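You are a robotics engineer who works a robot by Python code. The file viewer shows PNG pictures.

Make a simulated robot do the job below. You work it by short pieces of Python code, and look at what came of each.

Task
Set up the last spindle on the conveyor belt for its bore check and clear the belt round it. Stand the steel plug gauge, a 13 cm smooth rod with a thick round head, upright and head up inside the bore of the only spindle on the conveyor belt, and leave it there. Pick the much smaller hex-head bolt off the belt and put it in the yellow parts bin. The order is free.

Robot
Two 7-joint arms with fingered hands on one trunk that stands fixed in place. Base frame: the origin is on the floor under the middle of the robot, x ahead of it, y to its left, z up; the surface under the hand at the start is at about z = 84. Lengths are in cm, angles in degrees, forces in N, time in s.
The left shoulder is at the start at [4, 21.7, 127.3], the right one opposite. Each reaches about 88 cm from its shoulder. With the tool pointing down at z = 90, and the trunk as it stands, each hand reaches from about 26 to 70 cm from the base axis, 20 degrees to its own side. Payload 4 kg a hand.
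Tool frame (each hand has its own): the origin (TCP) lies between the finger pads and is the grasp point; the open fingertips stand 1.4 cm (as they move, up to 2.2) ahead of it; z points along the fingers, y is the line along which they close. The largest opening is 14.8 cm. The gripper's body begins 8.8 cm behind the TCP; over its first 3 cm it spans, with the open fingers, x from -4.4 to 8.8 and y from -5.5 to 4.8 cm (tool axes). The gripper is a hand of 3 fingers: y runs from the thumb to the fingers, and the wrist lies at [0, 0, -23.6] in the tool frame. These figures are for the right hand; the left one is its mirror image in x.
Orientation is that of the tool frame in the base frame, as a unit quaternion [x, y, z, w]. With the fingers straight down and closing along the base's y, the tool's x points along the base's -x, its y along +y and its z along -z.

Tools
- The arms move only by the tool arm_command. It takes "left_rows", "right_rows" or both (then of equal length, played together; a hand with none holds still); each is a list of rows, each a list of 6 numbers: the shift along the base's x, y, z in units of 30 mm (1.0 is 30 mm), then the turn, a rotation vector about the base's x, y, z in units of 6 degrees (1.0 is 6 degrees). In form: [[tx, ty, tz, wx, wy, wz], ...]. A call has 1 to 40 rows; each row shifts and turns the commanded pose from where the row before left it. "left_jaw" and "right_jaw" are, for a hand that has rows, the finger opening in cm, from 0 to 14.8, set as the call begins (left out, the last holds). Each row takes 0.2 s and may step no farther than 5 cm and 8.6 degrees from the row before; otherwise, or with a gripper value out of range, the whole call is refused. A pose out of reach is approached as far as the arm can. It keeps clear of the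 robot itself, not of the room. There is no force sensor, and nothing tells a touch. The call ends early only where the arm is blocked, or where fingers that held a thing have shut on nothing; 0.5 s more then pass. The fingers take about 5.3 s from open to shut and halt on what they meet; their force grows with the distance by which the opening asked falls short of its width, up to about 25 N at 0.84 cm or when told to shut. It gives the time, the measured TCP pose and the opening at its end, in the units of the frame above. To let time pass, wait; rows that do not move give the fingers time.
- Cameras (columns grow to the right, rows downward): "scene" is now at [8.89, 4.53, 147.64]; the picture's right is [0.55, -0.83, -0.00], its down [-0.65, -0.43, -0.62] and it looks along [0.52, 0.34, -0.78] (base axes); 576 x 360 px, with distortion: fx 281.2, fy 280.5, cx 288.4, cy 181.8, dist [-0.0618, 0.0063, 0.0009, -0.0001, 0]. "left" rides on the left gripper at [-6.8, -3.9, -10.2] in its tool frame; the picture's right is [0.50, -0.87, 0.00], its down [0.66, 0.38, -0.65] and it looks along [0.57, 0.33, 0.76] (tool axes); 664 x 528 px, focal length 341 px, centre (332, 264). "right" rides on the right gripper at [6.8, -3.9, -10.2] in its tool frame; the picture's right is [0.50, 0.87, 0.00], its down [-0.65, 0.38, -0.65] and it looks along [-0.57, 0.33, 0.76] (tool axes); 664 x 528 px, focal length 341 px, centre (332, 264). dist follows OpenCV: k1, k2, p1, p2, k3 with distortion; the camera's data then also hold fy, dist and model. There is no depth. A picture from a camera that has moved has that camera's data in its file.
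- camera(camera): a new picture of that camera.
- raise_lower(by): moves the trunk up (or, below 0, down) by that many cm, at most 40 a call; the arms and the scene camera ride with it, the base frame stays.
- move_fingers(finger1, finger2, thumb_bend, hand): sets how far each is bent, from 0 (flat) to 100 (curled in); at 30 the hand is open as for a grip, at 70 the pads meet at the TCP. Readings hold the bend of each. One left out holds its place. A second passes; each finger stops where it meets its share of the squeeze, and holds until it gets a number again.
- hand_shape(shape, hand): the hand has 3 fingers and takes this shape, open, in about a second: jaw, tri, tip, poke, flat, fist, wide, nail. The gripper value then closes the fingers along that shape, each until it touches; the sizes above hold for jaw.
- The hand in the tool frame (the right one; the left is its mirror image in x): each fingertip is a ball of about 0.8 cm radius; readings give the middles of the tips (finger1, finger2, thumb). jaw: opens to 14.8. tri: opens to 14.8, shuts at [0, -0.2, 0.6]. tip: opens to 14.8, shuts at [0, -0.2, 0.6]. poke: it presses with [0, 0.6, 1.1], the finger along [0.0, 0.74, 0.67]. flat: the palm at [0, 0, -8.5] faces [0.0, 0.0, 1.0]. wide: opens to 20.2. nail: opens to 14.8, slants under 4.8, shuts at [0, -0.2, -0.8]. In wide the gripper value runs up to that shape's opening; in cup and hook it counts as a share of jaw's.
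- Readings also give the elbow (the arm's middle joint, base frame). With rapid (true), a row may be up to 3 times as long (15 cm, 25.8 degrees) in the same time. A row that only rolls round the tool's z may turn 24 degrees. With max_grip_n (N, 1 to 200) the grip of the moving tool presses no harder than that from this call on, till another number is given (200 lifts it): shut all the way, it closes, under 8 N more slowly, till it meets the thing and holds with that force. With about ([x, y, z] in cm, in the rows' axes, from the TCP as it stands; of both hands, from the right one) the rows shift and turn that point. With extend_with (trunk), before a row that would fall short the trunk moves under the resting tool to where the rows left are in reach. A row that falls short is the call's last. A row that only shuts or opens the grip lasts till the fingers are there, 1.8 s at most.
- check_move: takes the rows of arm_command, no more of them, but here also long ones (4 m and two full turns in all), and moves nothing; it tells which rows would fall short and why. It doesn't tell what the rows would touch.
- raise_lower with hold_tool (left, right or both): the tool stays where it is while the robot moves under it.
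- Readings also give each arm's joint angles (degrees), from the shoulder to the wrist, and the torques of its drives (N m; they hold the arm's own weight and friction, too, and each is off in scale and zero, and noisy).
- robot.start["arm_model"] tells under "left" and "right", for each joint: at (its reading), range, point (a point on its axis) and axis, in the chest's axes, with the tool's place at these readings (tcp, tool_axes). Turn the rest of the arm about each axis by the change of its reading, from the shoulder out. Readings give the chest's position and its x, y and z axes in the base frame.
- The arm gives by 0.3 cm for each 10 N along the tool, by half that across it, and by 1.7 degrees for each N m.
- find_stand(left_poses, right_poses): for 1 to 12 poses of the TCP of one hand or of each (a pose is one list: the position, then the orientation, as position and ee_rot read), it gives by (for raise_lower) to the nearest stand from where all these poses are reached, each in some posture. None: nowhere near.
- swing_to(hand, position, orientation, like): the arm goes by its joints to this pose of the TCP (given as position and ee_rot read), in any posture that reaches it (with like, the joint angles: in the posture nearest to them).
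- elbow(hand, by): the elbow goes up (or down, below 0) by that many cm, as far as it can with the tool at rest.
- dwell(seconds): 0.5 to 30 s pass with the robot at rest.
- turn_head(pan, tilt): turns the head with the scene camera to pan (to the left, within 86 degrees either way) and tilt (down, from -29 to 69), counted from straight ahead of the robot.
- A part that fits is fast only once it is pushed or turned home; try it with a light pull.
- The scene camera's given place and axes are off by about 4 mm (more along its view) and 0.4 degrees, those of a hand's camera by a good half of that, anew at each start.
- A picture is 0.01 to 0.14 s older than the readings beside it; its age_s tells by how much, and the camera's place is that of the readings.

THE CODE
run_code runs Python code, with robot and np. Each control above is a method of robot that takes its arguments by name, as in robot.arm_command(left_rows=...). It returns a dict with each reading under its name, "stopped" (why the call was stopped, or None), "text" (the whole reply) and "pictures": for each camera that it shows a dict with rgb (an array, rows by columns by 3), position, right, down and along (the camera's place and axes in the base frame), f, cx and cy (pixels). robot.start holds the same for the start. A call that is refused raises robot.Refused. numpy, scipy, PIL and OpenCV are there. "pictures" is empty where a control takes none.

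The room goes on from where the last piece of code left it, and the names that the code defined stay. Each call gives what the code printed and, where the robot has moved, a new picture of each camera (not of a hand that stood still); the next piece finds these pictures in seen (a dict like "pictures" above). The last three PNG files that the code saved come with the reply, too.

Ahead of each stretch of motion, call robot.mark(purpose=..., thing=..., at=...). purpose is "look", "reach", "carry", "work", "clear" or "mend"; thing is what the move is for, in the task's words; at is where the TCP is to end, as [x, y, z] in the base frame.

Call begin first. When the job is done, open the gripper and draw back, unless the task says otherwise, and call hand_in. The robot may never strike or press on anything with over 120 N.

Request:
begin()

```text
The code runs in /workdir/runs/start0.
t: 0.0
left_position: [32.89, 47.24, 130.44]
left_ee_rot: [-0.001, 1.0, 0.0, 0.0]
left_width: 14.76
left_shape: jaw
left_bend: [30.0, 30.0, 30.0]
left_fingertips: [[-7.13, 4.12, 0.53], [7.17, 4.08, 0.59], [0.02, -8.2, 0.57]]
left_joint angles: [5.6, 129.1, 5.1, 99.9, -87.2, 113.8, -116.5]
left_joint torques: [5.55, 12.44, 4.65, -3.38, 0.06, -0.06, 0.01]
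left_elbow: [4.72, 49.44, 150.84]
right_position: [37.89, 6.32, 129.65]
right_ee_rot: [-0.001, 1.0, -0.001, -0.001]
right_width: 14.81
right_shape: jaw
right_bend: [30.0, 30.0, 30.0]
right_fingertips: [[7.1, 4.16, 0.62], [-7.1, 4.05, 0.57], [0.06, -8.2, 0.65]]
right_joint angles: [118.1, 3.0, -76.4, 88.8, -109.1, 130.8, 135.2]
right_joint torques: [14.31, 1.56, 5.93, -1.8, 0.04, 0.04, -0.04]
right_elbow: [36.02, -20.43, 145.63]
trunk travel left (down, up): [-44.3, 6.3]
chest position: [0.49, 0.33, 127.29]
chest axes: [[1.0, 0.0, -0.0034], [0.0, 1.0, -0.0021], [0.0034, 0.0021, 1.0]]
head pan, tilt: [33.4, 51.3]
at 0 s; pictures: scene, right, left
```

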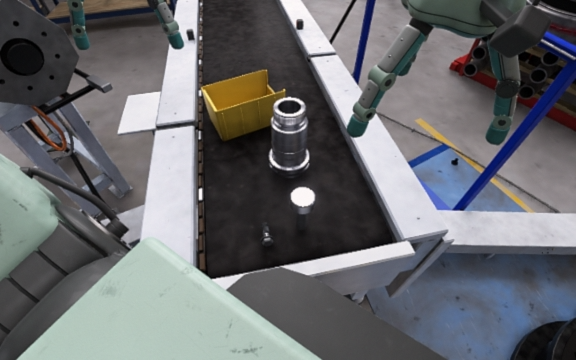

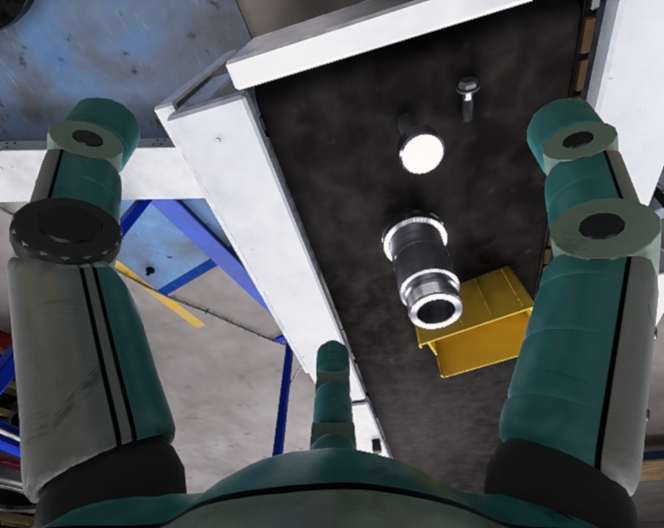

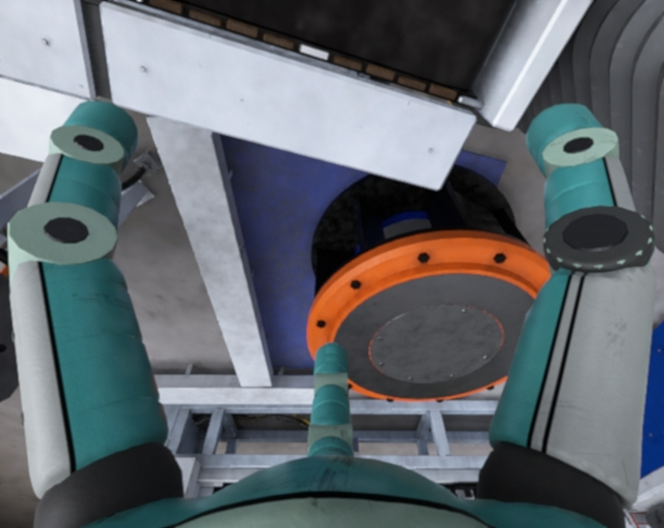

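```python
import numpy as np, cv2, json
from PIL import Image
S=robot.start
print(S.keys())
for k,p in S['pictures'].items():
    print(k,{a:(b if a!='rgb' else b.shape) for a,b in p.items()})
print(S['arm_model'])
def crop(p,box,scale,name):
    im=Image.fromarray(p['rgb']).crop(box)
    im=im.resize((im.width*scale,im.height*scale),Image.BICUBIC); im.save(name)
crop(S['pictures']['scene'],(190,55,350,265),5,'a.png')
crop(S['pictures']['right'],(360,60,560,390),4,'b.png')
```

```text
dict_keys(['stopped', 'text', 't', 'left_position', 'left_ee_rot', 'left_width', 'left_shape', 'left_bend', 'left_fingertips', 'left_joint angles', 'left_joint torques', 'left_elbow', 'right_position', 'right_ee_rot', 'right_width', 'right_shape', 'right_bend', 'right_fingertips', 'right_joint angles', 'right_joint torques', 'right_elbow', 'trunk travel left (down, up)', 'chest position', 'chest axes', 'head pan, tilt', 'pictures', 'arm_model'])
scene {'position': array([  8.89,   4.53, 147.64]), 'right': array([ 5.506e-01, -8.347e-01, -1.000e-04]), 'down': array([-0.6536, -0.4311, -0.622 ]), 'along': array([ 0.5192,  0.3426, -0.783 ]), 'f': 281.2, 'cx': 288.4, 'cy': 181.8, 'fy': 280.5, 'dist': array([-0.0618,  0.0063,  0.0009, -0.0001,  0.    ]), 'model': 'radial', 'age_s': 0.05, 'rgb': (360, 576, 3)}
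right {'position': array([ 31.33,   2.39, 139.73]), 'right': array([-4.995e-01,  8.663e-01, -3.000e-04]), 'down': array([0.6556, 0.3783, 0.6535]), 'along': array([ 0.5662,  0.3263, -0.7569]), 'f': 341.1, 'cx': 332.0, 'cy': 264.0, 'age_s': 0.051, 'rgb': (528, 664, 3)}
left {'position': array([ 39.51,  43.18, 140.5 ]), 'right': array([-0.4981, -0.8671,  0.0012]), 'down': array([-0.656 ,  0.3778,  0.6534]), 'along': array([-0.5671,  0.3246, -0.7571]), 'f': 341.1, 'cx': 332.0, 'cy': 264.0, 'age_s': 0.031, 'rgb': (528, 664, 3)}
{'left': {'at': [5.58, 129.09, 5.09, 99.89, -87.2, 113.77, -116.53], 'range': [[-66.0, 170.0], [-23.0, 147.0], [-147.0, 147.0], [2.0, 144.0], [-164.0, 164.0], [-164.0, 164.0], [-172.0, 172.0]], 'point': [[3.57, 14.37, 0.12], [3.57, 21.39, 0.14], [2.88, 29.88, 7.03], [4.21, 49.52, 23.62], [13.25, 50.1, 26.09], [31.77, 46.54, 27.18], [31.8, 46.56, 21.68]], 'axis': [[0.0, -1.0, -0.0021], [0.9949, -0.0002, 0.1006], [0.0634, -0.7748, -0.629], [0.1661, 0.6297, -0.7589], [-0.9803, 0.1886, -0.0581], [-0.3911, 0.7728, 0.4998], [-0.0067, -0.0029, 1.0]], 'slides': [False, False, False, False, False, False, False], 'tcp': [31.92, 46.61, 3.61], 'tool_axes': [[-1.0, -0.0014, -0.0067], [-0.0014, 1.0, 0.0029], [0.0067, 0.0029, -1.0]]}, 'right': {'at': [118.05, 2.99, -76.42, 88.78, -109.09, 130.82, 135.2], 'range': [[-66.0, 170.0], [-23.0, 147.0], [-147.0, 147.0], [2.0, 144.0], [-164.0, 164.0], [-164.0, 164.0], [-172.0, 172.0]], 'point': [[3.57, -14.91, 0.06], [3.57, -21.93, 0.05], [13.21, -22.51, 5.23], [35.5, -20.95, 18.01], [37.73, -12.56, 21.57], [36.83, 5.74, 26.16], [36.86, 5.76, 20.66]], 'axis': [[0.0, -1.0, -0.0021], [0.4732, 0.0019, -0.8809], [0.8797, -0.0531, 0.4725], [-0.4708, -0.2363, 0.85], [-0.0477, 0.9689, 0.2429], [-0.6115, 0.6119, -0.5017], [0.0057, 0.0032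, -1.0]], 'slides': [False, False, False, False, False, False, False], 'tcp': [36.96, 5.82, 2.59], 'tool_axes': [[-1.0, 0.0001, -0.0058], [0.0001, 1.0, 0.0032], [0.0057, 0.0032, -1.0]]}}
at 0 s; pictures: a.png, b.png
```

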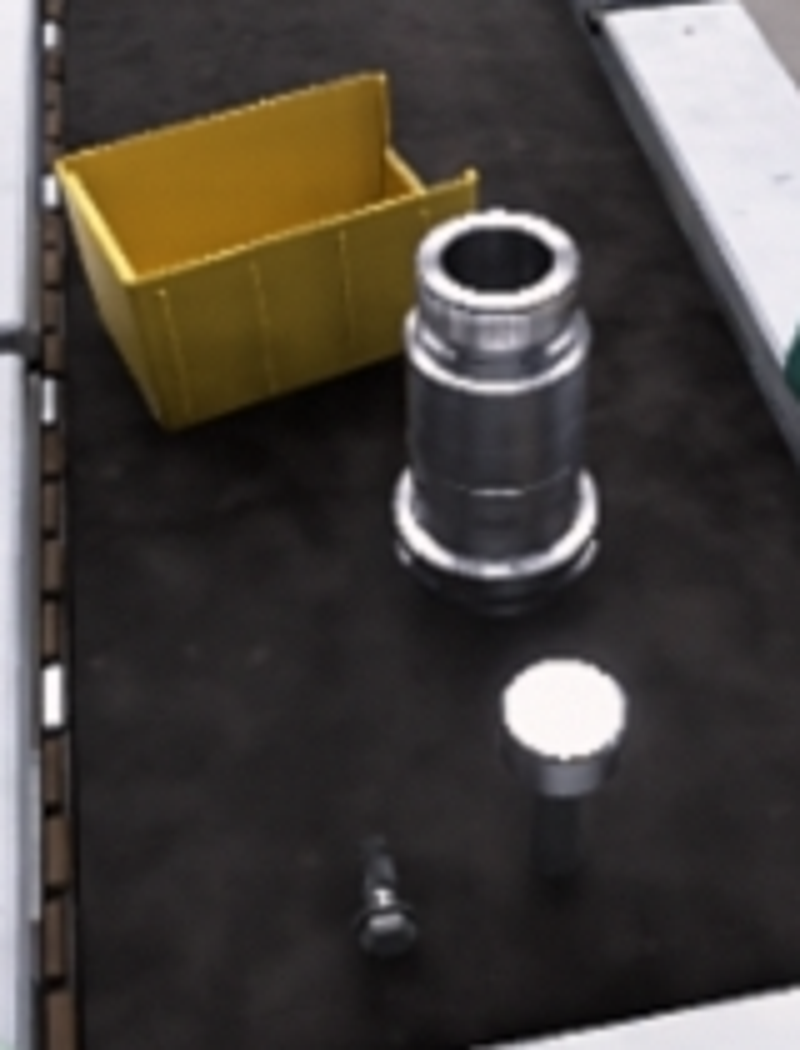

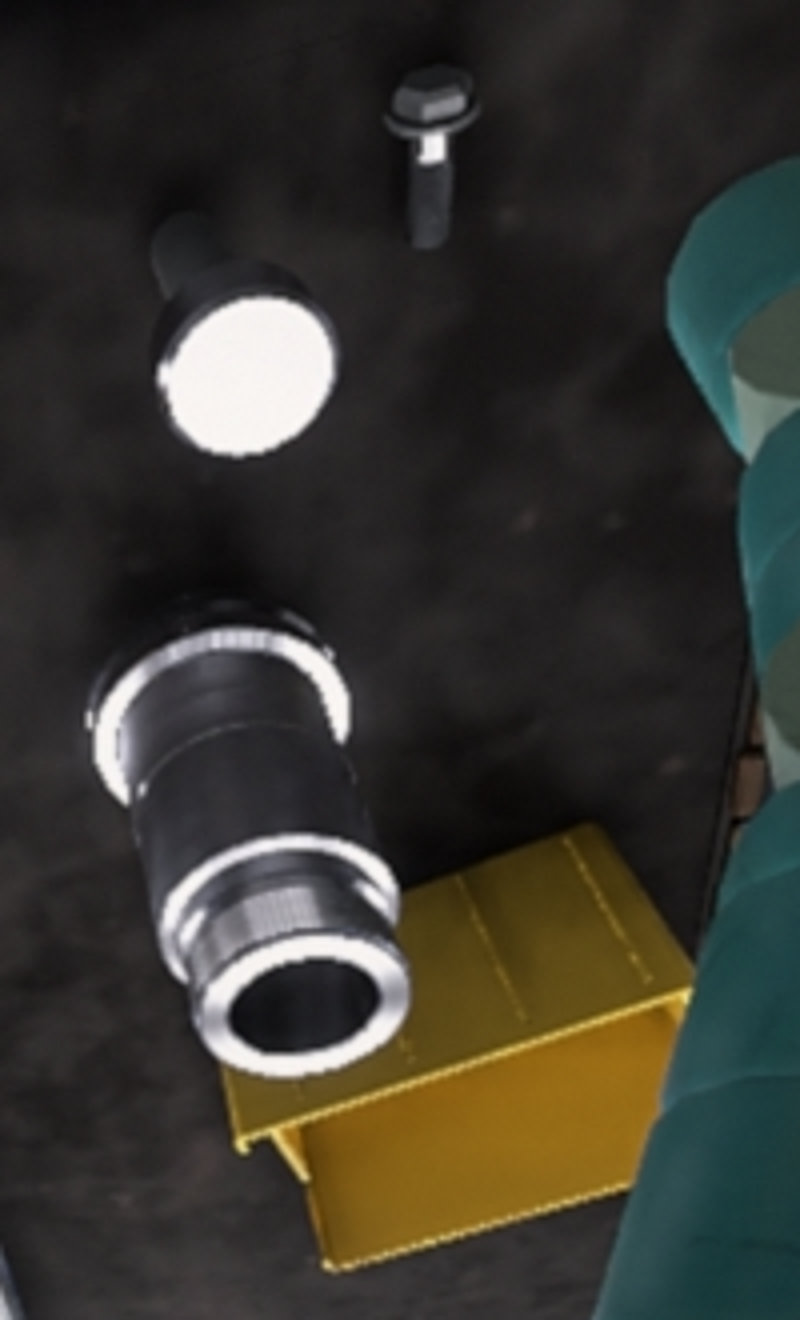

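```python
from scipy.spatial.transform import Rotation as R
from scipy.optimize import least_squares
def ray(p,u,v):
    if 'dist' in p:
        K=np.array([[p['f'],0,p['cx']],[0,p['fy'],p['cy']],[0,0,1]])
        x,y=cv2.undistortPoints(np.array([[[u,v]]],float),K,np.array(p['dist']))[0,0]
    else: x,y=(u-p['cx'])/p['f'],(v-p['cy'])/p['f']
    d=x*np.array(p['right'])+y*np.array(p['down'])+np.array(p['along'])
    return np.array(p['position'],float),d/np.linalg.norm(d)
def proj(p,P):
    P=np.atleast_2d(P)-np.array(p['position'])
    c=np.stack([P@p['right'],P@p['down'],P@p['along']],1)
    if 'dist' in p:
        K=np.array([[p['f'],0,p['cx']],[0,p['fy'],p['cy']],[0,0,1]])
        return cv2.projectPoints(c,np.zeros(3),np.zeros(3),K,np.array(p['dist']))[0][:,0]
    return np.stack([p['cx']+p['f']*c[:,0]/c[:,2],p['cy']+p['f']*c[:,1]/c[:,2]],1)
def tri(*rs):
    A=np.zeros((3,3));b=np.zeros(3)
    for o,d in rs:
        M=np.eye(3)-np.outer(d,d);A+=M;b+=M@o
    X=np.linalg.solve(A,b)
    return X.round(2),[round(float(np.linalg.norm(np.cross(X-o,d))),2) for o,d in rs]
def onz(p,u,v,z):
    o,d=ray(p,u,v);return (o+d*(z-o[2])/d[2]).round(2)
sc=S['pictures']['scene'];rc=S['pictures']['right']
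def s_(x,y):return ray(sc,190+x/5-.5,55+y/5-.5)
def r_(x,y):return ray(rc,360+x/4-.5,60+y/4-.5)
for n,a,b in [('gauge top',(565,708),(249,376)),('spindle top',(498,260),(303,1005)),('bolt head',(386,932),(432,88)),('bolt tip',(376,845),(428,243)),('gauge foot',(556,862),(183,245)),
 ('bin near right top',(472,172),(241,1145)),('bin far right top',(383,74),(328,1268)),('bin near left top',(133,283),(692,990)),('bin near left bottom',(168,430),(592,824))]:
    print(n,tri(s_(*a),r_(*b)))
g=np.clip((rc['rgb']/255.)**0.5*255,0,255).astype(np.uint8)
Image.fromarray(g).crop((380,60,500,190)).resize((960,1040),Image.BICUBIC).save('b.png')
g=np.clip((sc['rgb']/255.)**0.5*255,0,255).astype(np.uint8)
Image.fromarray(g).crop((245,175,335,260)).resize((990,935),Image.BICUBIC).save('a.png')
```

```text
gauge top (array([41.45, 22.09, 95.86]), [0.15, 0.15])
spindle top (array([ 58.76,  37.2 , 103.55]), [0.07, 0.07])
bolt head (array([32.24, 26.13, 84.32]), [0.28, 0.28])
bolt tip (array([36.39, 30.09, 83.49]), [0.0, 0.0])
gauge foot (array([41.67, 22.27, 81.6 ]), [0.04, 0.04])
bin near right top (array([76.35, 50.82, 94.33]), [0.03, 0.03])
bin far right top (array([83.23, 63.23, 94.45]), [0.09, 0.09])
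bin near left top (array([55.07, 61.44, 94.55]), [0.06, 0.06])
bin near left bottom (array([55.26, 61.72, 81.91]), [0.01, 0.01])
at 0 s; pictures: b.png, a.png
```

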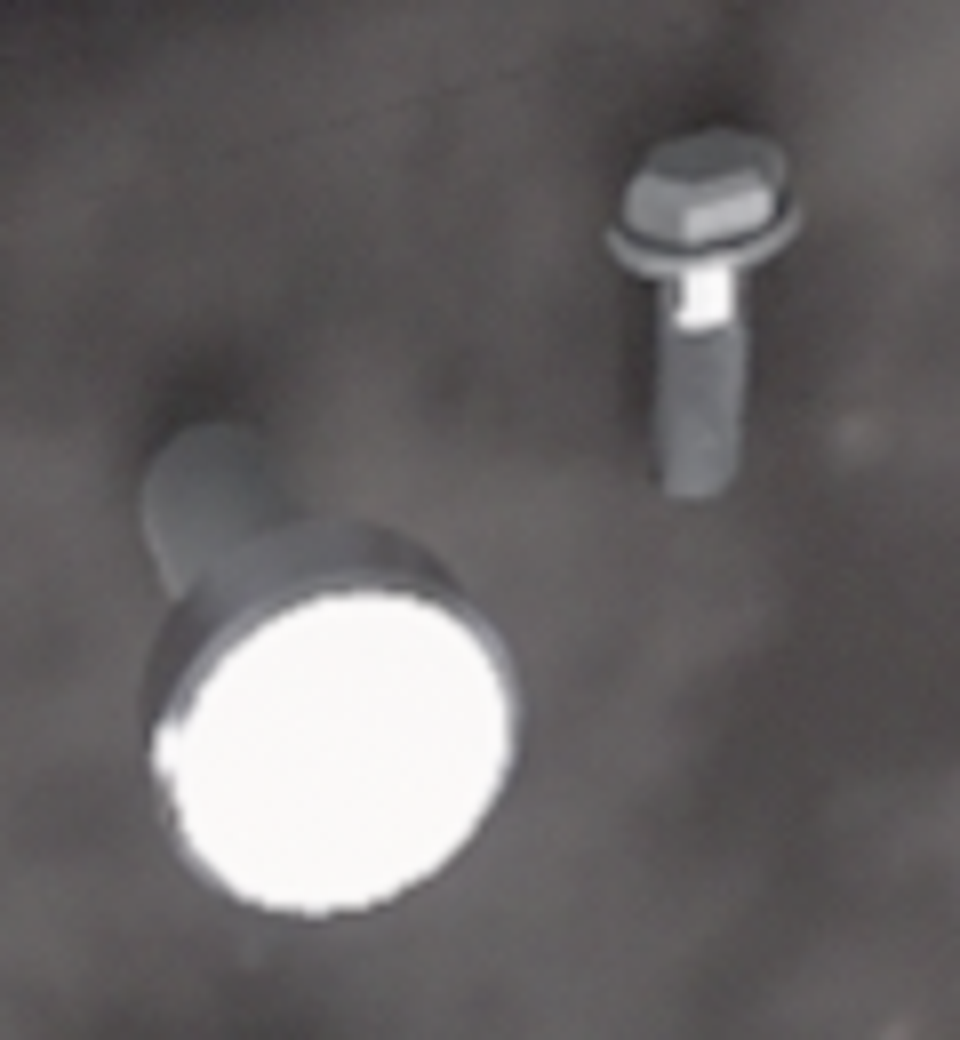

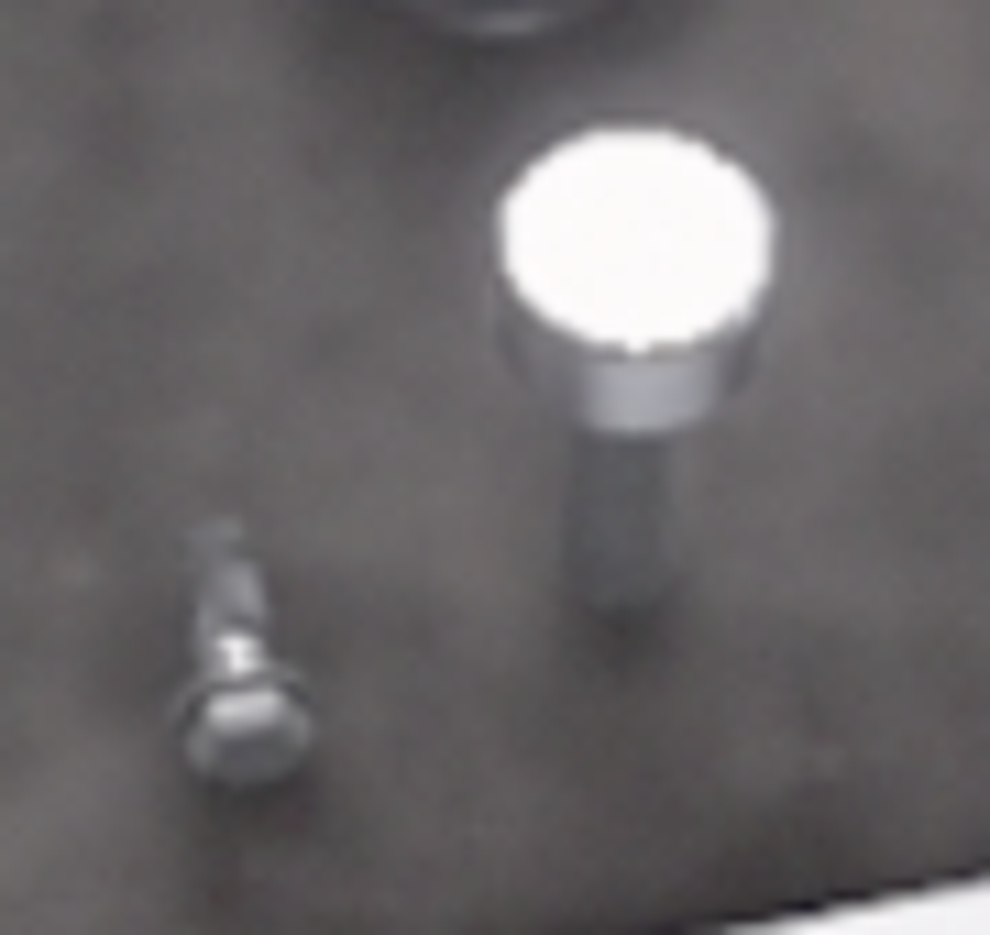

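```python
from scipy.ndimage import map_coordinates
def rect(p,c,z,half=6,n=600,gam=0.6):
    xs=np.linspace(-half,half,n)
    X,Y=np.meshgrid(xs,xs)  # image right = -y, up = +x
    P=np.stack([c[0]-Y,c[1]-X,np.full_like(X,z)],-1).reshape(-1,3)
    uv=proj(p,P).reshape(n,n,2).astype(np.float32)
    im=cv2.remap(p['rgb'],uv[...,0],uv[...,1],cv2.INTER_CUBIC)
    im=np.clip((im/255.)**gam*255,0,255).astype(np.uint8)
    for k in range(-int(half),int(half)+1):
        q=int((k+half)/(2*half)*(n-1))
        for j in range(-int(half),int(half)+1):
            r=int((j+half)/(2*half)*(n-1))
            cv2.circle(im,(q,r),3 if (k==0 and j==0) else 1,(255,0,0),-1)
    return im
a=np.hstack([rect(sc,(58.76,37.2),103.55),rect(rc,(58.76,37.2),103.55)])
b=np.hstack([rect(sc,(41.45,22.09),95.86),rect(rc,(41.45,22.09),95.86)])
Image.fromarray(np.vstack([a,b])).save('a.png')
g=np.clip((rc['rgb']/255.)**0.5*255,0,255).astype(np.uint8)
Image.fromarray(g).crop((370,195,480,340)).resize((880,1160),Image.BICUBIC).save('b.png')
Image.fromarray(np.hstack([rect(sc,(50,35),82.3,40,800),rect(rc,(50,35),82.3,40,800)])).save('c.png')
```

```text
at 0 s; pictures: a.png, b.png, c.png
```

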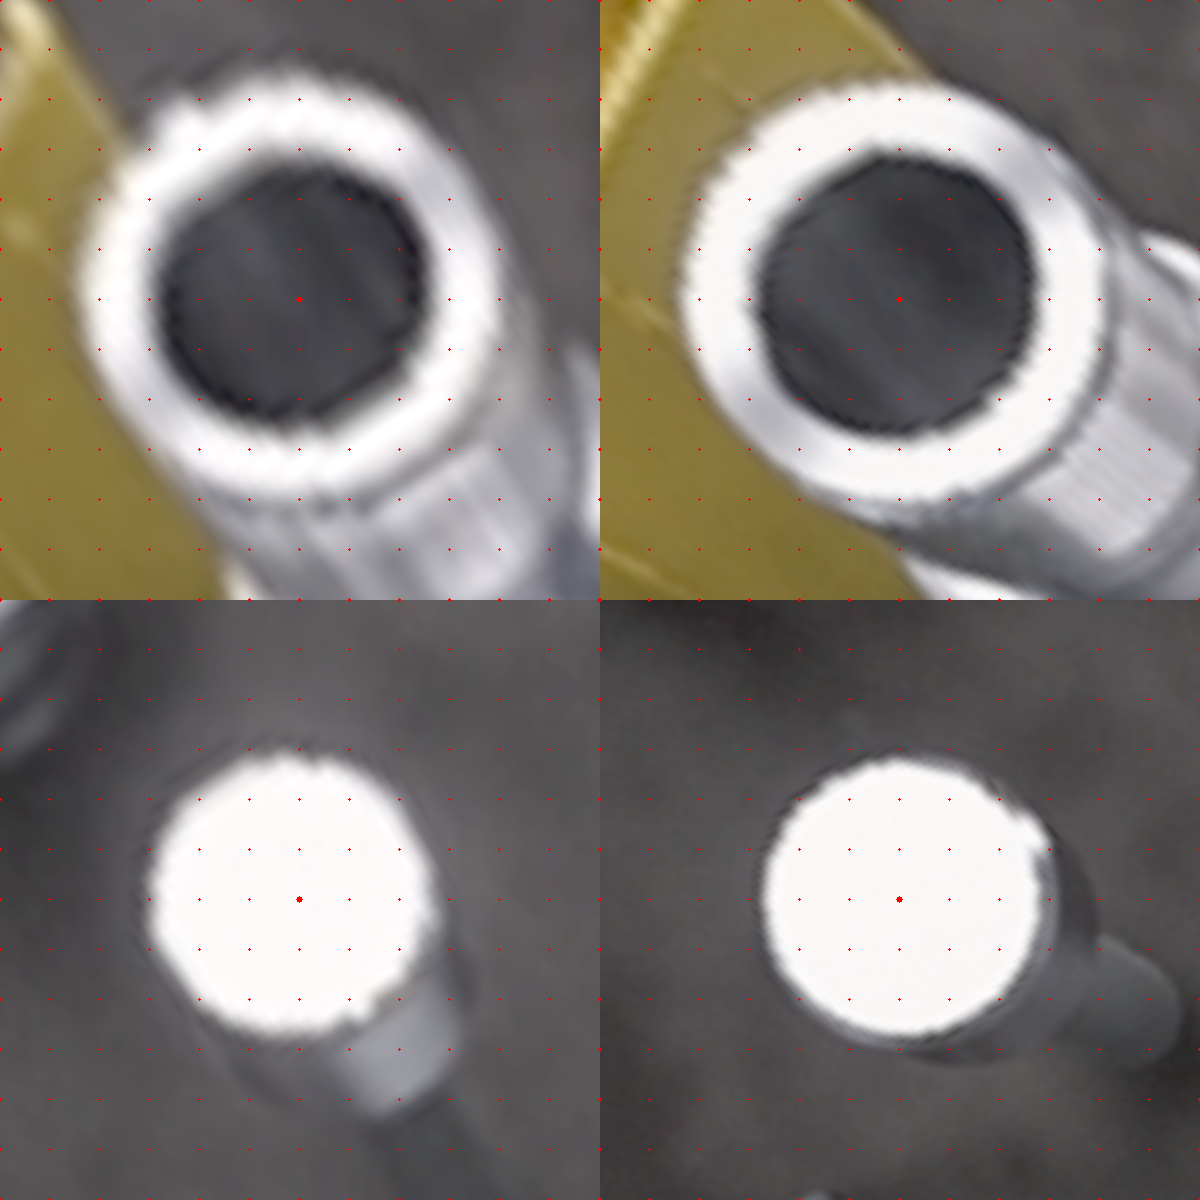

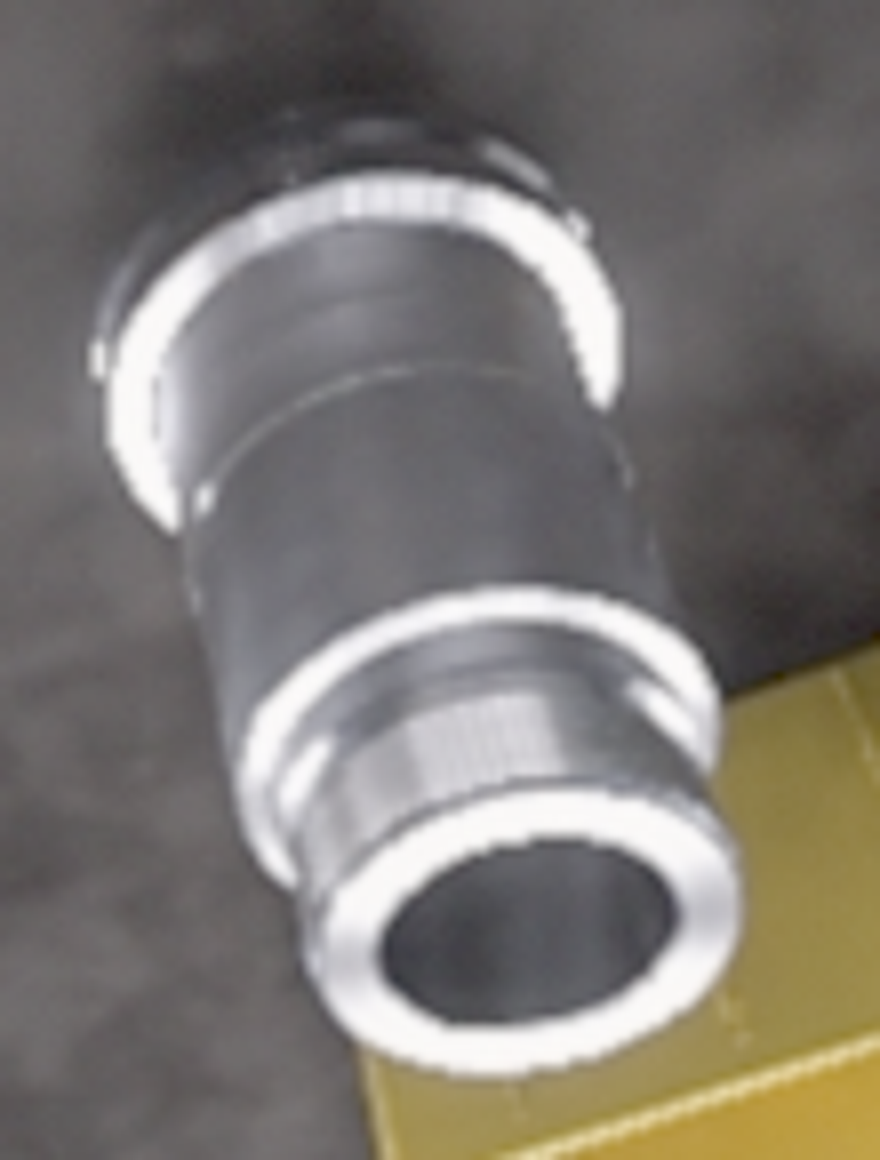

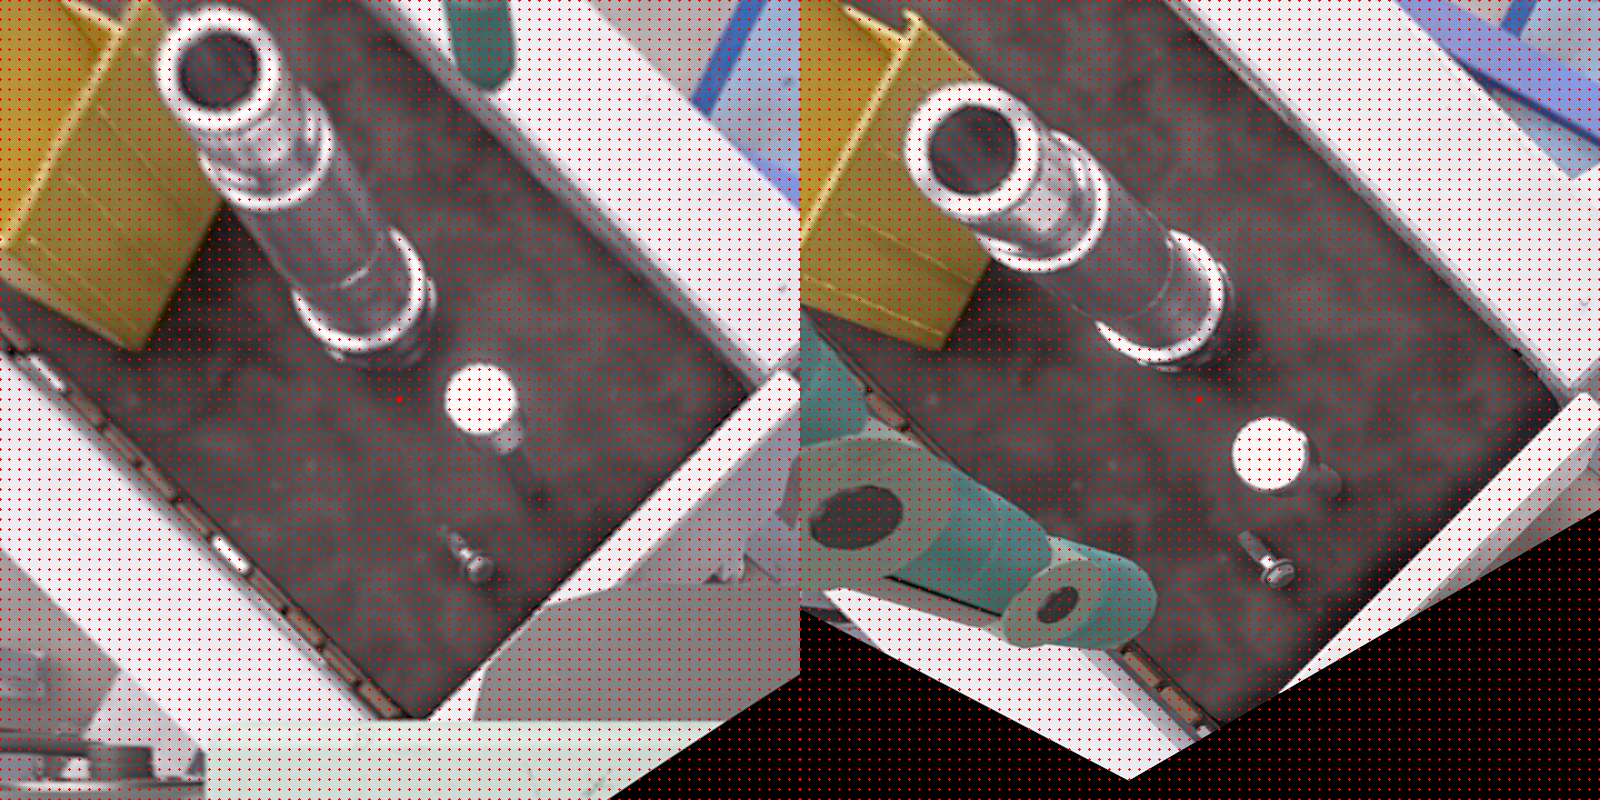

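```python
R0=R.from_quat([0,1,0,0])
def ori(yaw,tilt=0,az=0):
    # tilt: fingers lean outward toward azimuth az
    ax=np.array([np.sin(np.radians(az)),-np.cos(np.radians(az)),0])
    return R.from_rotvec(ax*np.radians(tilt))*R.from_euler('z',yaw,degrees=True)*R0
cmd={'p':np.array(S['left_position'],float),'R':R.from_quat(S['left_ee_rot'])}
def bez(pts,t):
    pts=[np.array(p,float) for p in pts]
    while len(pts)>1: pts=[a*(1-t)+b*t for a,b in zip(pts[:-1],pts[1:])]
    return pts[0]
def plan(pts,Rt,n,p0=None,Ra=None,ease=0.7):
    p0=cmd['p'] if p0 is None else np.array(p0,float);Ra=cmd['R'] if Ra is None else Ra
    Rt=Ra if Rt is None else Rt
    ts=np.linspace(0,1,300);C=np.array([bez([p0]+list(pts),t) for t in ts])
    L=np.r_[0,np.cumsum(np.linalg.norm(np.diff(C,axis=0),axis=1))]
    u=np.linspace(0,1,n+1);s=(1-ease)*u+ease*(3*u**2-2*u**3)
    P=np.stack([np.interp(s*L[-1],L,C[:,k]) for k in range(3)],1)
    rv=(Rt*Ra.inv()).as_rotvec(degrees=True)
    return [list(map(float,np.r_[(P[i+1]-P[i])/3,rv*(s[i+1]-s[i])/6])) for i in range(n)]
def show(r):
    for k in ['stopped','t','left_position','left_ee_rot','left_width','left_bend','left_fingertips','left_joint angles','left_joint torques','left_elbow','chest position']:
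        print(k,r.get(k))
def go(pts,Rt,n,ease=0.7,**kw):
    global last
    rows=plan(pts,Rt,n,ease=ease)
    last=robot.arm_command(left_rows=rows,**kw)
    cmd['p']=np.array(pts[-1],float)
    if Rt is not None: cmd['R']=Rt
    show(last);return last
def chk(wps):
    p,Ra=cmd['p'],cmd['R'];rows=[]
    for q,Rb in wps:
        rows+=plan([q],Rb,1,p,Ra);p,Ra=np.array(q,float),Rb
    print(robot.check_move(left_rows=rows)['text'])
chk([((41.45,22.1,103),ori(44)),((41.45,22.1,95.5),ori(44)),((41.45,22.1,119),ori(44)),((58.8,37.2,119),ori(44)),((58.8,37.2,106),ori(44)),((58.8,37.2,115),ori(44)),((34,28,100),ori(44)),((34,28,83),ori(44)),((34,40,105),ori(44)),((66,63,100),ori(44,35,35))])
print(robot.check_move(left_rows=plan([(38,32,115),(41.45,22.1,110),(41.45,22.1,102.5)],ori(44),16))['text'])
```

```text
left hand would fall short: row 8, 9, 10 (row 8: joint 1, 2 at its end (1 is at the shoulder); short by 5.7 cm and 0.0 degrees; another posture of the arm reaches the last pose; with extend_with the robot looks for a place from which the rows are in reach)
left fingertips at the last pose, as now bent (base frame): [[67.4, 70.2, 103.3], [59.2, 61.8, 95.2], [71.5, 57.0, 100.3]]
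every row is in reach
left fingertips at the last pose, as now bent (base frame): [[43.5, 29.8, 102.0], [33.2, 19.9, 102.0], [46.9, 16.0, 102.0]]
at 0 s; pictures: scene
```

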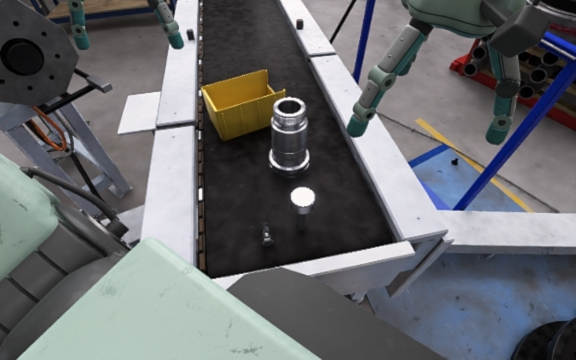

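```python
def chk(wps,**kw):
    p,Ra=cmd['p'],cmd['R'];rows=[]
    for w in wps:
        q,Rb=w[:2];n=w[2] if len(w)>2 else 1
        rows+=plan([q],Rb,n,p,Ra,ease=0);p,Ra=np.array(q,float),Rb
    print(robot.check_move(left_rows=rows,**kw)['text'])
chk([((41.45,22.1,103),ori(44),8),((41.45,22.1,95.5),ori(44),2),((41.45,22.1,119),ori(44),4),((58.8,37.2,119),ori(44),4),((58.8,37.2,106),ori(44),2),((58.8,37.2,115),ori(44),2),((34,28,100),ori(44),6),((34,28,83),ori(44),5),((34,40,105),ori(44),3),((66,63,100),ori(44,35,35),4)])
def pose(p,r):return [float(x) for x in list(p)+list(r.as_quat())]
print(robot.find_stand(left_poses=[pose((41.45,22.1,95.5),ori(44)),pose((58.8,37.2,119),ori(44)),pose((34,28,83),ori(44)),pose((66,63,100),ori(44,35,35)),pose((66,63,90),ori(44,35,35))])['text'])
AM=S['arm_model']['left']
def fk(q,chest=None):
    T=np.eye(4);pts=[]
    for i in range(7):
        a=np.array(AM['axis'][i]);p=np.array(AM['point'][i])
        pts.append(T[:3,:3]@p+T[:3,3])
        Ri=R.from_rotvec(a/np.linalg.norm(a)*np.radians(q[i]-AM['at'][i])).as_matrix()
        Ti=np.eye(4);Ti[:3,:3]=Ri;Ti[:3,3]=p-Ri@p;T=T@Ti
    pts.append(T[:3,:3]@AM['tcp']+T[:3,3])
    c=np.array(S['chest position'] if chest is None else chest)
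    return np.array(pts)+c,T[:3,:3]@np.array(AM['tool_axes']).T
print(fk(AM['at']))
```

```text
left hand would fall short: row 32, 33, 34, 40 (row 32: joint 1, 2 at its end (1 is at the shoulder); short by 2.3 cm and 0.0 degrees; another posture of the arm reaches the last pose; with extend_with the robot looks for a place from which the rows are in reach)
left fingertips at the last pose, as now bent (base frame): [[67.4, 70.3, 103.3], [59.3, 61.9, 95.2], [71.6, 57.0, 100.4]]
by: None
(array([[  4.06,  14.7 , 127.41],
       [  4.06,  21.72, 127.43],
       [  3.37,  30.21, 134.32],
       [  4.7 ,  49.85, 150.91],
       [ 13.74,  50.43, 153.38],
       [ 32.26,  46.87, 154.47],
       [ 32.29,  46.89, 148.97],
       [ 32.41,  46.94, 130.9 ]]), array([[-1.    , -0.0014,  0.0067],
       [-0.0014,  1.    ,  0.0029],
       [-0.0067,  0.0029, -1.    ]]))
at 0 s; pictures: scene
```

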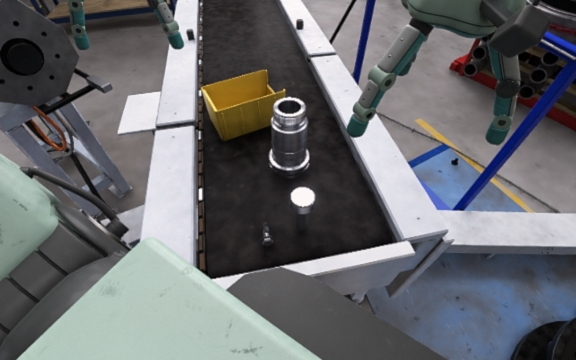

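```python
robot.mark(purpose="reach",thing="steel plug gauge",at=[41.45,22.1,95.8])
r=go([(37,32,118),(41.45,22.1,111),(41.45,22.1,102.0)],ori(44),16,left_jaw=9.5)
print(r['pictures'].keys())
```

```text
stopped None
t 4.5
left_position [41.33, 21.88, 102.05]
left_ee_rot [-0.374, 0.928, 0.001, -0.002]
left_width 9.46
left_bend [44.0, 44.0, 45.0]
left_fingertips [[-4.79, 2.82, 0.56], [4.79, 2.87, 0.56], [0.04, -5.49, 0.6]]
left_joint angles [-56.2, 143.5, 39.3, 122.7, -96.3, 61.8, 7.7]
left_joint torques [15.61, 2.06, 5.19, -1.15, 0.06, 0.01, -0.06]
left_elbow [30.59, 41.84, 142.32]
chest position [0.54, 0.18, 127.08]
dict_keys([])
at 4 s; pictures: scene, left
```

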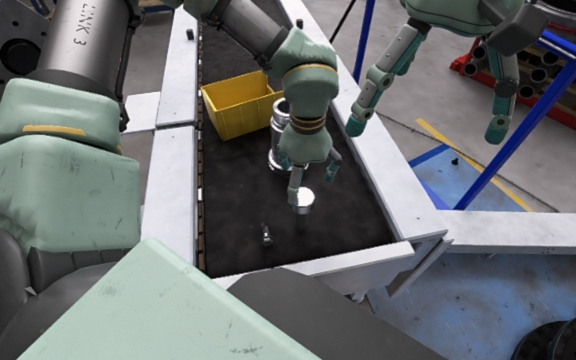

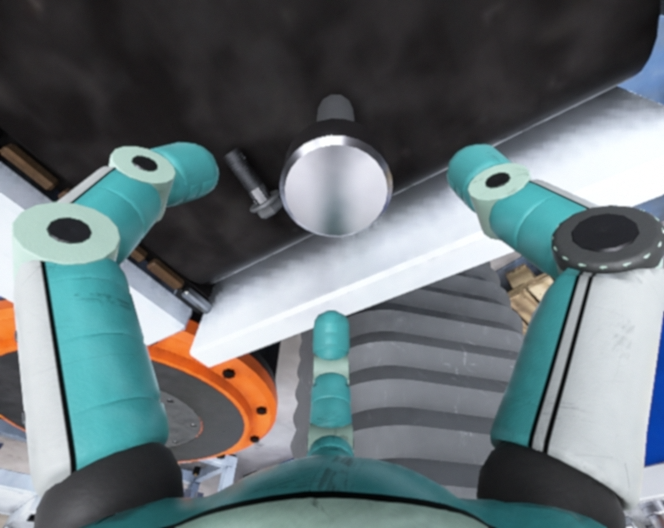

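```python
l1=seen['left'];s1=seen['scene']
print({a:b for a,b in l1.items() if a!='rgb'})
def gcrop(p,box,scale,name,gam=0.6):
    g=np.clip((p['rgb']/255.)**gam*255,0,255).astype(np.uint8)
    im=Image.fromarray(g).crop(box);im.resize((im.width*scale,im.height*scale),Image.BICUBIC).save(name)
gcrop(l1,(210,80,410,250),6,'a.png')
print(tri(s_(565,708),r_(249,376),ray(l1,336,191)))
print(tri(r_(249,376),ray(l1,336,191)))
Image.fromarray(np.hstack([rect(l1,(41.45,22.09),95.6),rect(rc,(41.45,22.09),95.6)])).save('b.png')
Image.fromarray(np.hstack([rect(l1,(36,26),82.5,14,700,0.5),rect(rc,(36,26),82.5,14,700,0.5)])).save('c.png')
```

```text
{'position': array([ 49.03,  23.77, 112.08]), 'right': array([ 0.24  , -0.9708, -0.0015]), 'down': array([-0.7316, -0.1818,  0.657 ]), 'along': array([-0.6381, -0.1567, -0.7538]), 'f': 341.1, 'cx': 332.0, 'cy': 264.0, 'age_s': 0.041}
(array([40.99, 21.65, 96.92]), [0.27, 0.25, 0.09])
(array([41.07, 21.51, 97.05]), [0.12, 0.12])
at 4 s; pictures: a.png, b.png, c.png
```

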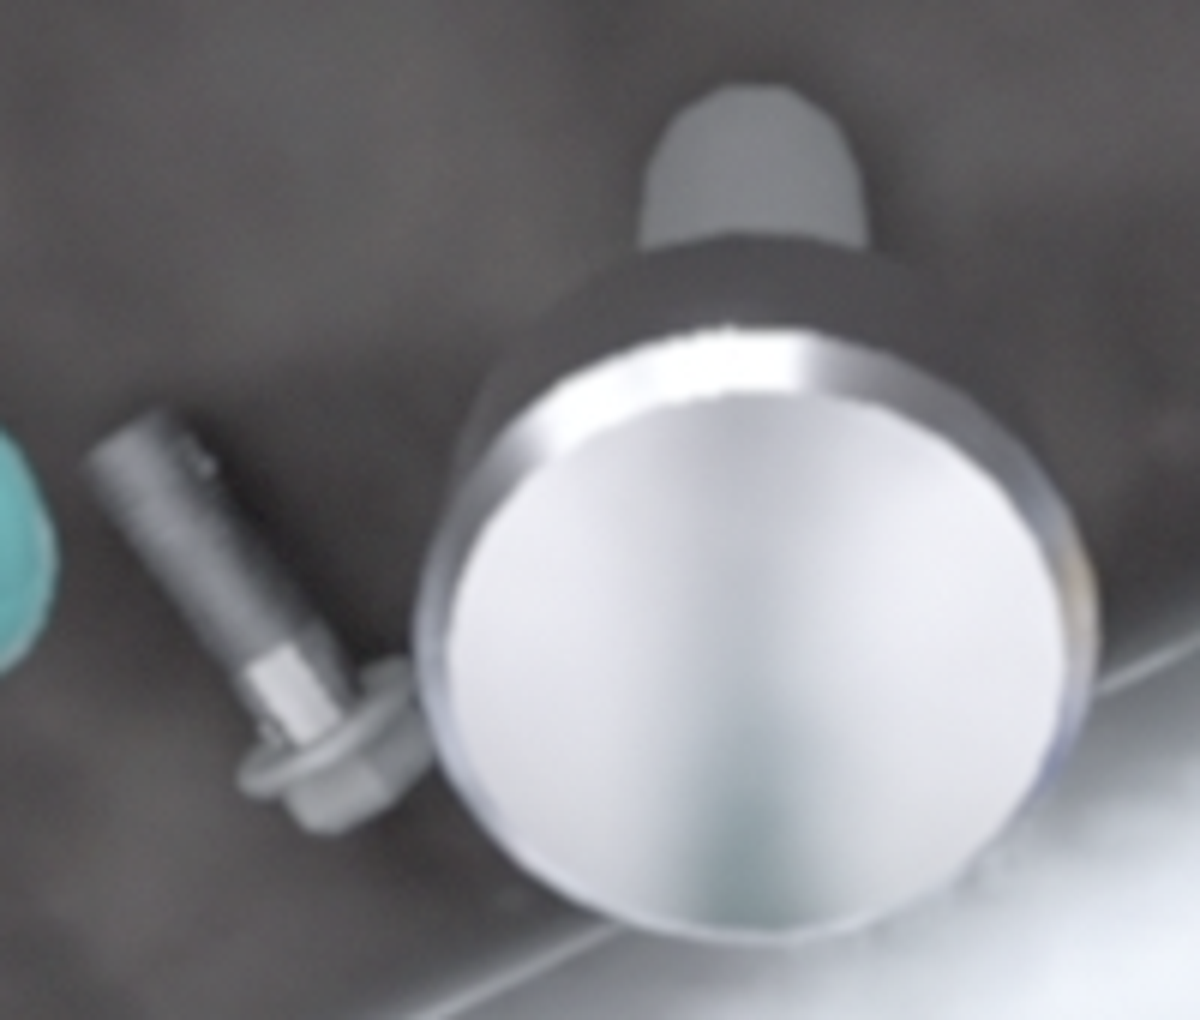

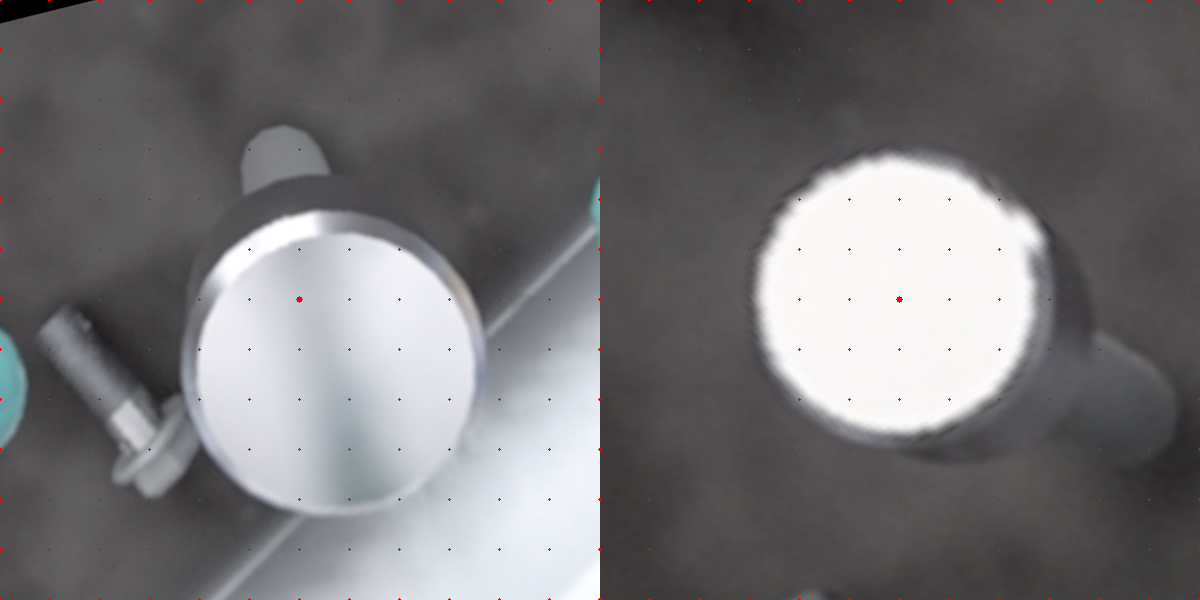

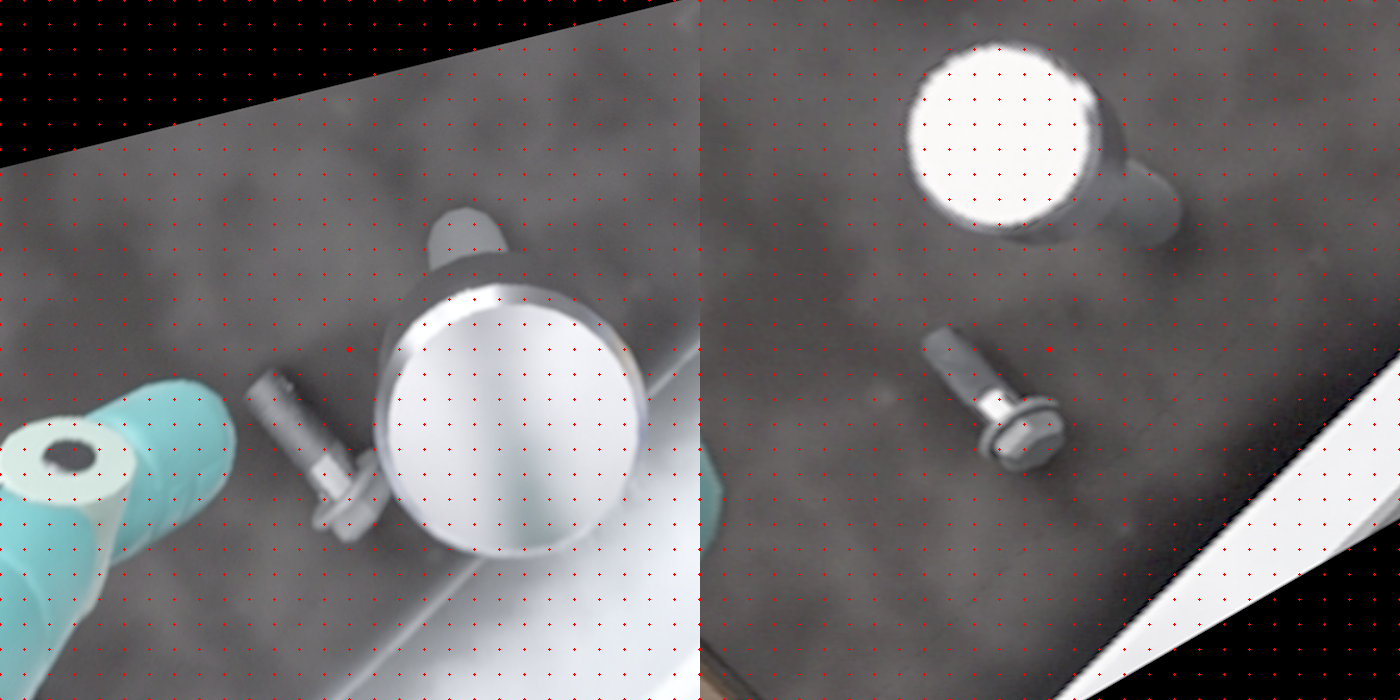

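```python
def circ(P):
    P=np.array(P)[:,:2];A=np.c_[2*P,np.ones(len(P))];s=np.linalg.lstsq(A,(P**2).sum(1),rcond=None)[0]
    rr=np.sqrt(s[2]+s[0]**2+s[1]**2);return s[:2].round(2),round(2*rr,2),np.std(np.linalg.norm(P-s[:2],axis=1)).round(3)
top=[(760,393),(600,420),(490,530),(448,660),(480,790),(600,893),(760,932),(900,900),(1010,810),(1065,660),(1020,520),(900,418)]
for z in (96.6,97,97.3):
    print(z,circ([onz(l1,210+x/6-.5,80+y/6-.5,z) for x,y in top]),onz(rc,360+249/4-.5,60+376/4-.5,z),onz(sc,190+565/5-.5,55+708/5-.5,z))
outer=[(750,328),(580,372),(460,490),(415,630),(1100,630),(1060,495),(930,372)]
print('outer',circ([onz(l1,210+x/6-.5,80+y/6-.5,96.7) for x,y in outer]))
foot=[(647,170),(675,122),(725,88),(785,88),(830,125),(857,180)]
print('foot',circ([onz(l1,210+x/6-.5,80+y/6-.5,84) for x,y in foot]))
for z in (94,94.5,95):print('head lower',z,onz(l1,210+750/6-.5,80+232/6-.5,z))
def l_(x,y):return ray(l1,210+x/6-.5,80+y/6-.5)
print('tip',tri(l_(125,445),r_(428,240)),'flange',tri(l_(335,740),r_(433,108)))
for z in (103.5,104,104.5,105):print(z,onz(rc,360+303/4-.5,60+1005/4-.5,z),onz(sc,190+498/5-.5,55+260/5-.5,z))
Image.fromarray(np.hstack([rect(l1,(36,26),84,14,700,0.5),rect(rc,(36,26),84,14,700,0.5)])).save('c.png')
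```

```text
96.6 (array([40.58, 21.53]), np.float64(5.19), np.float64(0.026)) [41.23 21.61 96.6 ] [41.06 21.99 96.6 ]
97 (array([40.79, 21.58]), np.float64(5.05), np.float64(0.027)) [41.14 21.43 97.  ] [40.81 21.86 97.  ]
97.3 (array([40.96, 21.63]), np.float64(4.95), np.float64(0.024)) [41.07 21.3  97.3 ] [40.62 21.75 97.3 ]
outer (array([40.78, 21.57]), np.float64(5.71), np.float64(0.012))
foot (array([40.65, 21.52]), np.float64(2.79), np.float64(0.022))
head lower 94 [43.38 22.27 94.  ]
head lower 94.5 [43.53 22.31 94.5 ]
head lower 95 [43.69 22.35 95.  ]
tip (array([36.1 , 28.98, 85.64]), [0.03, 0.03]) flange (array([32.58, 25.65, 86.1 ]), [0.09, 0.09])
103.5 [ 58.74  37.15 103.5 ] [ 58.9   37.31 103.5 ]
104 [ 58.36  36.67 104.  ] [ 58.33  36.94 104.  ]
104.5 [ 57.98  36.19 104.5 ] [ 57.77  36.57 104.5 ]
105 [ 57.6   35.71 105.  ] [ 57.2  36.2 105. ]
at 4 s; pictures: c.png
```

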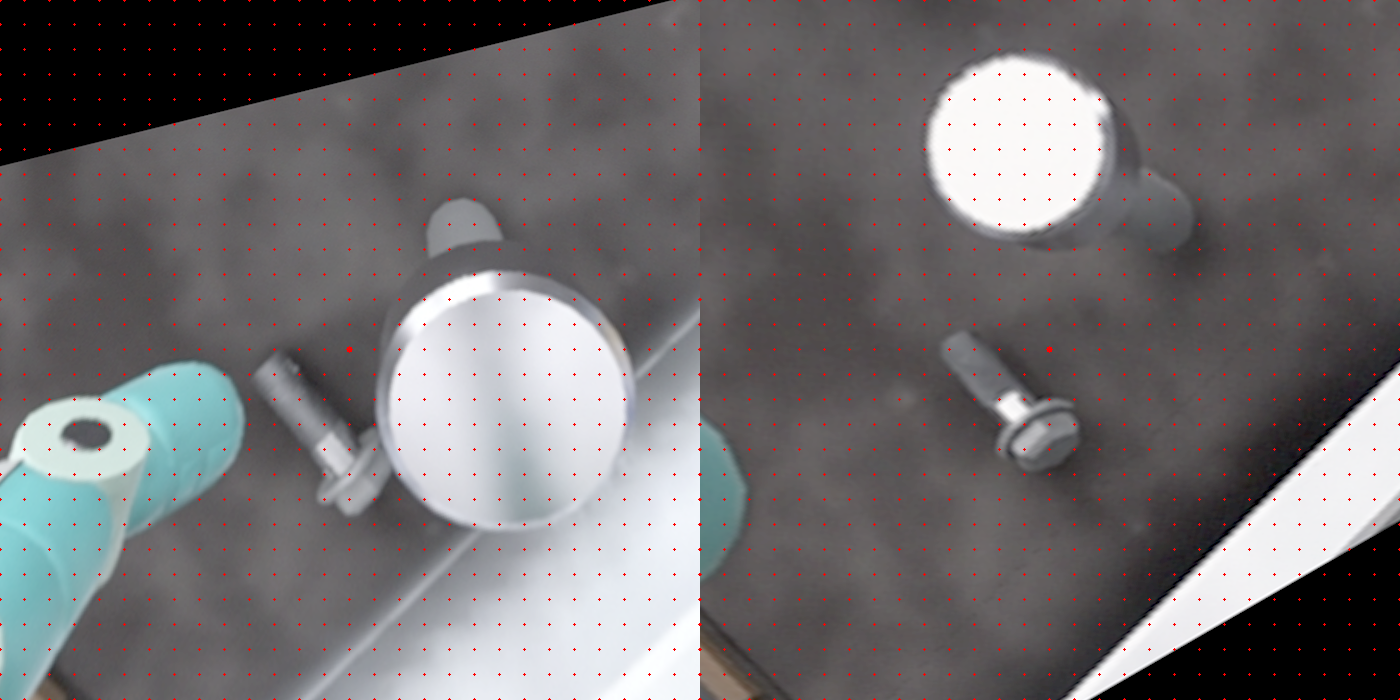

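```python
robot.mark(purpose="reach",thing="steel plug gauge",at=[40.85,21.6,96.5])
tg=(40.95,21.8,96.45)
print(robot.check_move(left_rows=plan([(40.95,21.8,100),tg],None,5))['text'])
r=go([(40.95,21.8,100),tg],None,5,left_jaw=7.8)
```

```text
every row is in reach
left fingertips at the last pose, as now bent (base frame): [[42.2, 26.9, 95.9], [35.3, 20.2, 95.9], [44.5, 17.6, 95.9]]
stopped None
t 6.0
left_position [40.8, 21.49, 96.55]
left_ee_rot [-0.374, 0.928, 0.001, -0.002]
left_width 7.7
left_bend [49.0, 49.0, 49.0]
left_fingertips [[-4.02, 2.22, 0.65], [4.02, 2.23, 0.62], [-0.05, -4.66, 0.59]]
left_joint angles [-64.3, 144.8, 38.2, 122.5, -105.1, 57.2, 16.1]
left_joint torques [14.72, 2.2, 4.22, -0.76, -0.09, -0.09, 0.06]
left_elbow [32.97, 41.43, 138.75]
chest position [0.51, 0.21, 127.37]
at 6 s; pictures: scene, left
```

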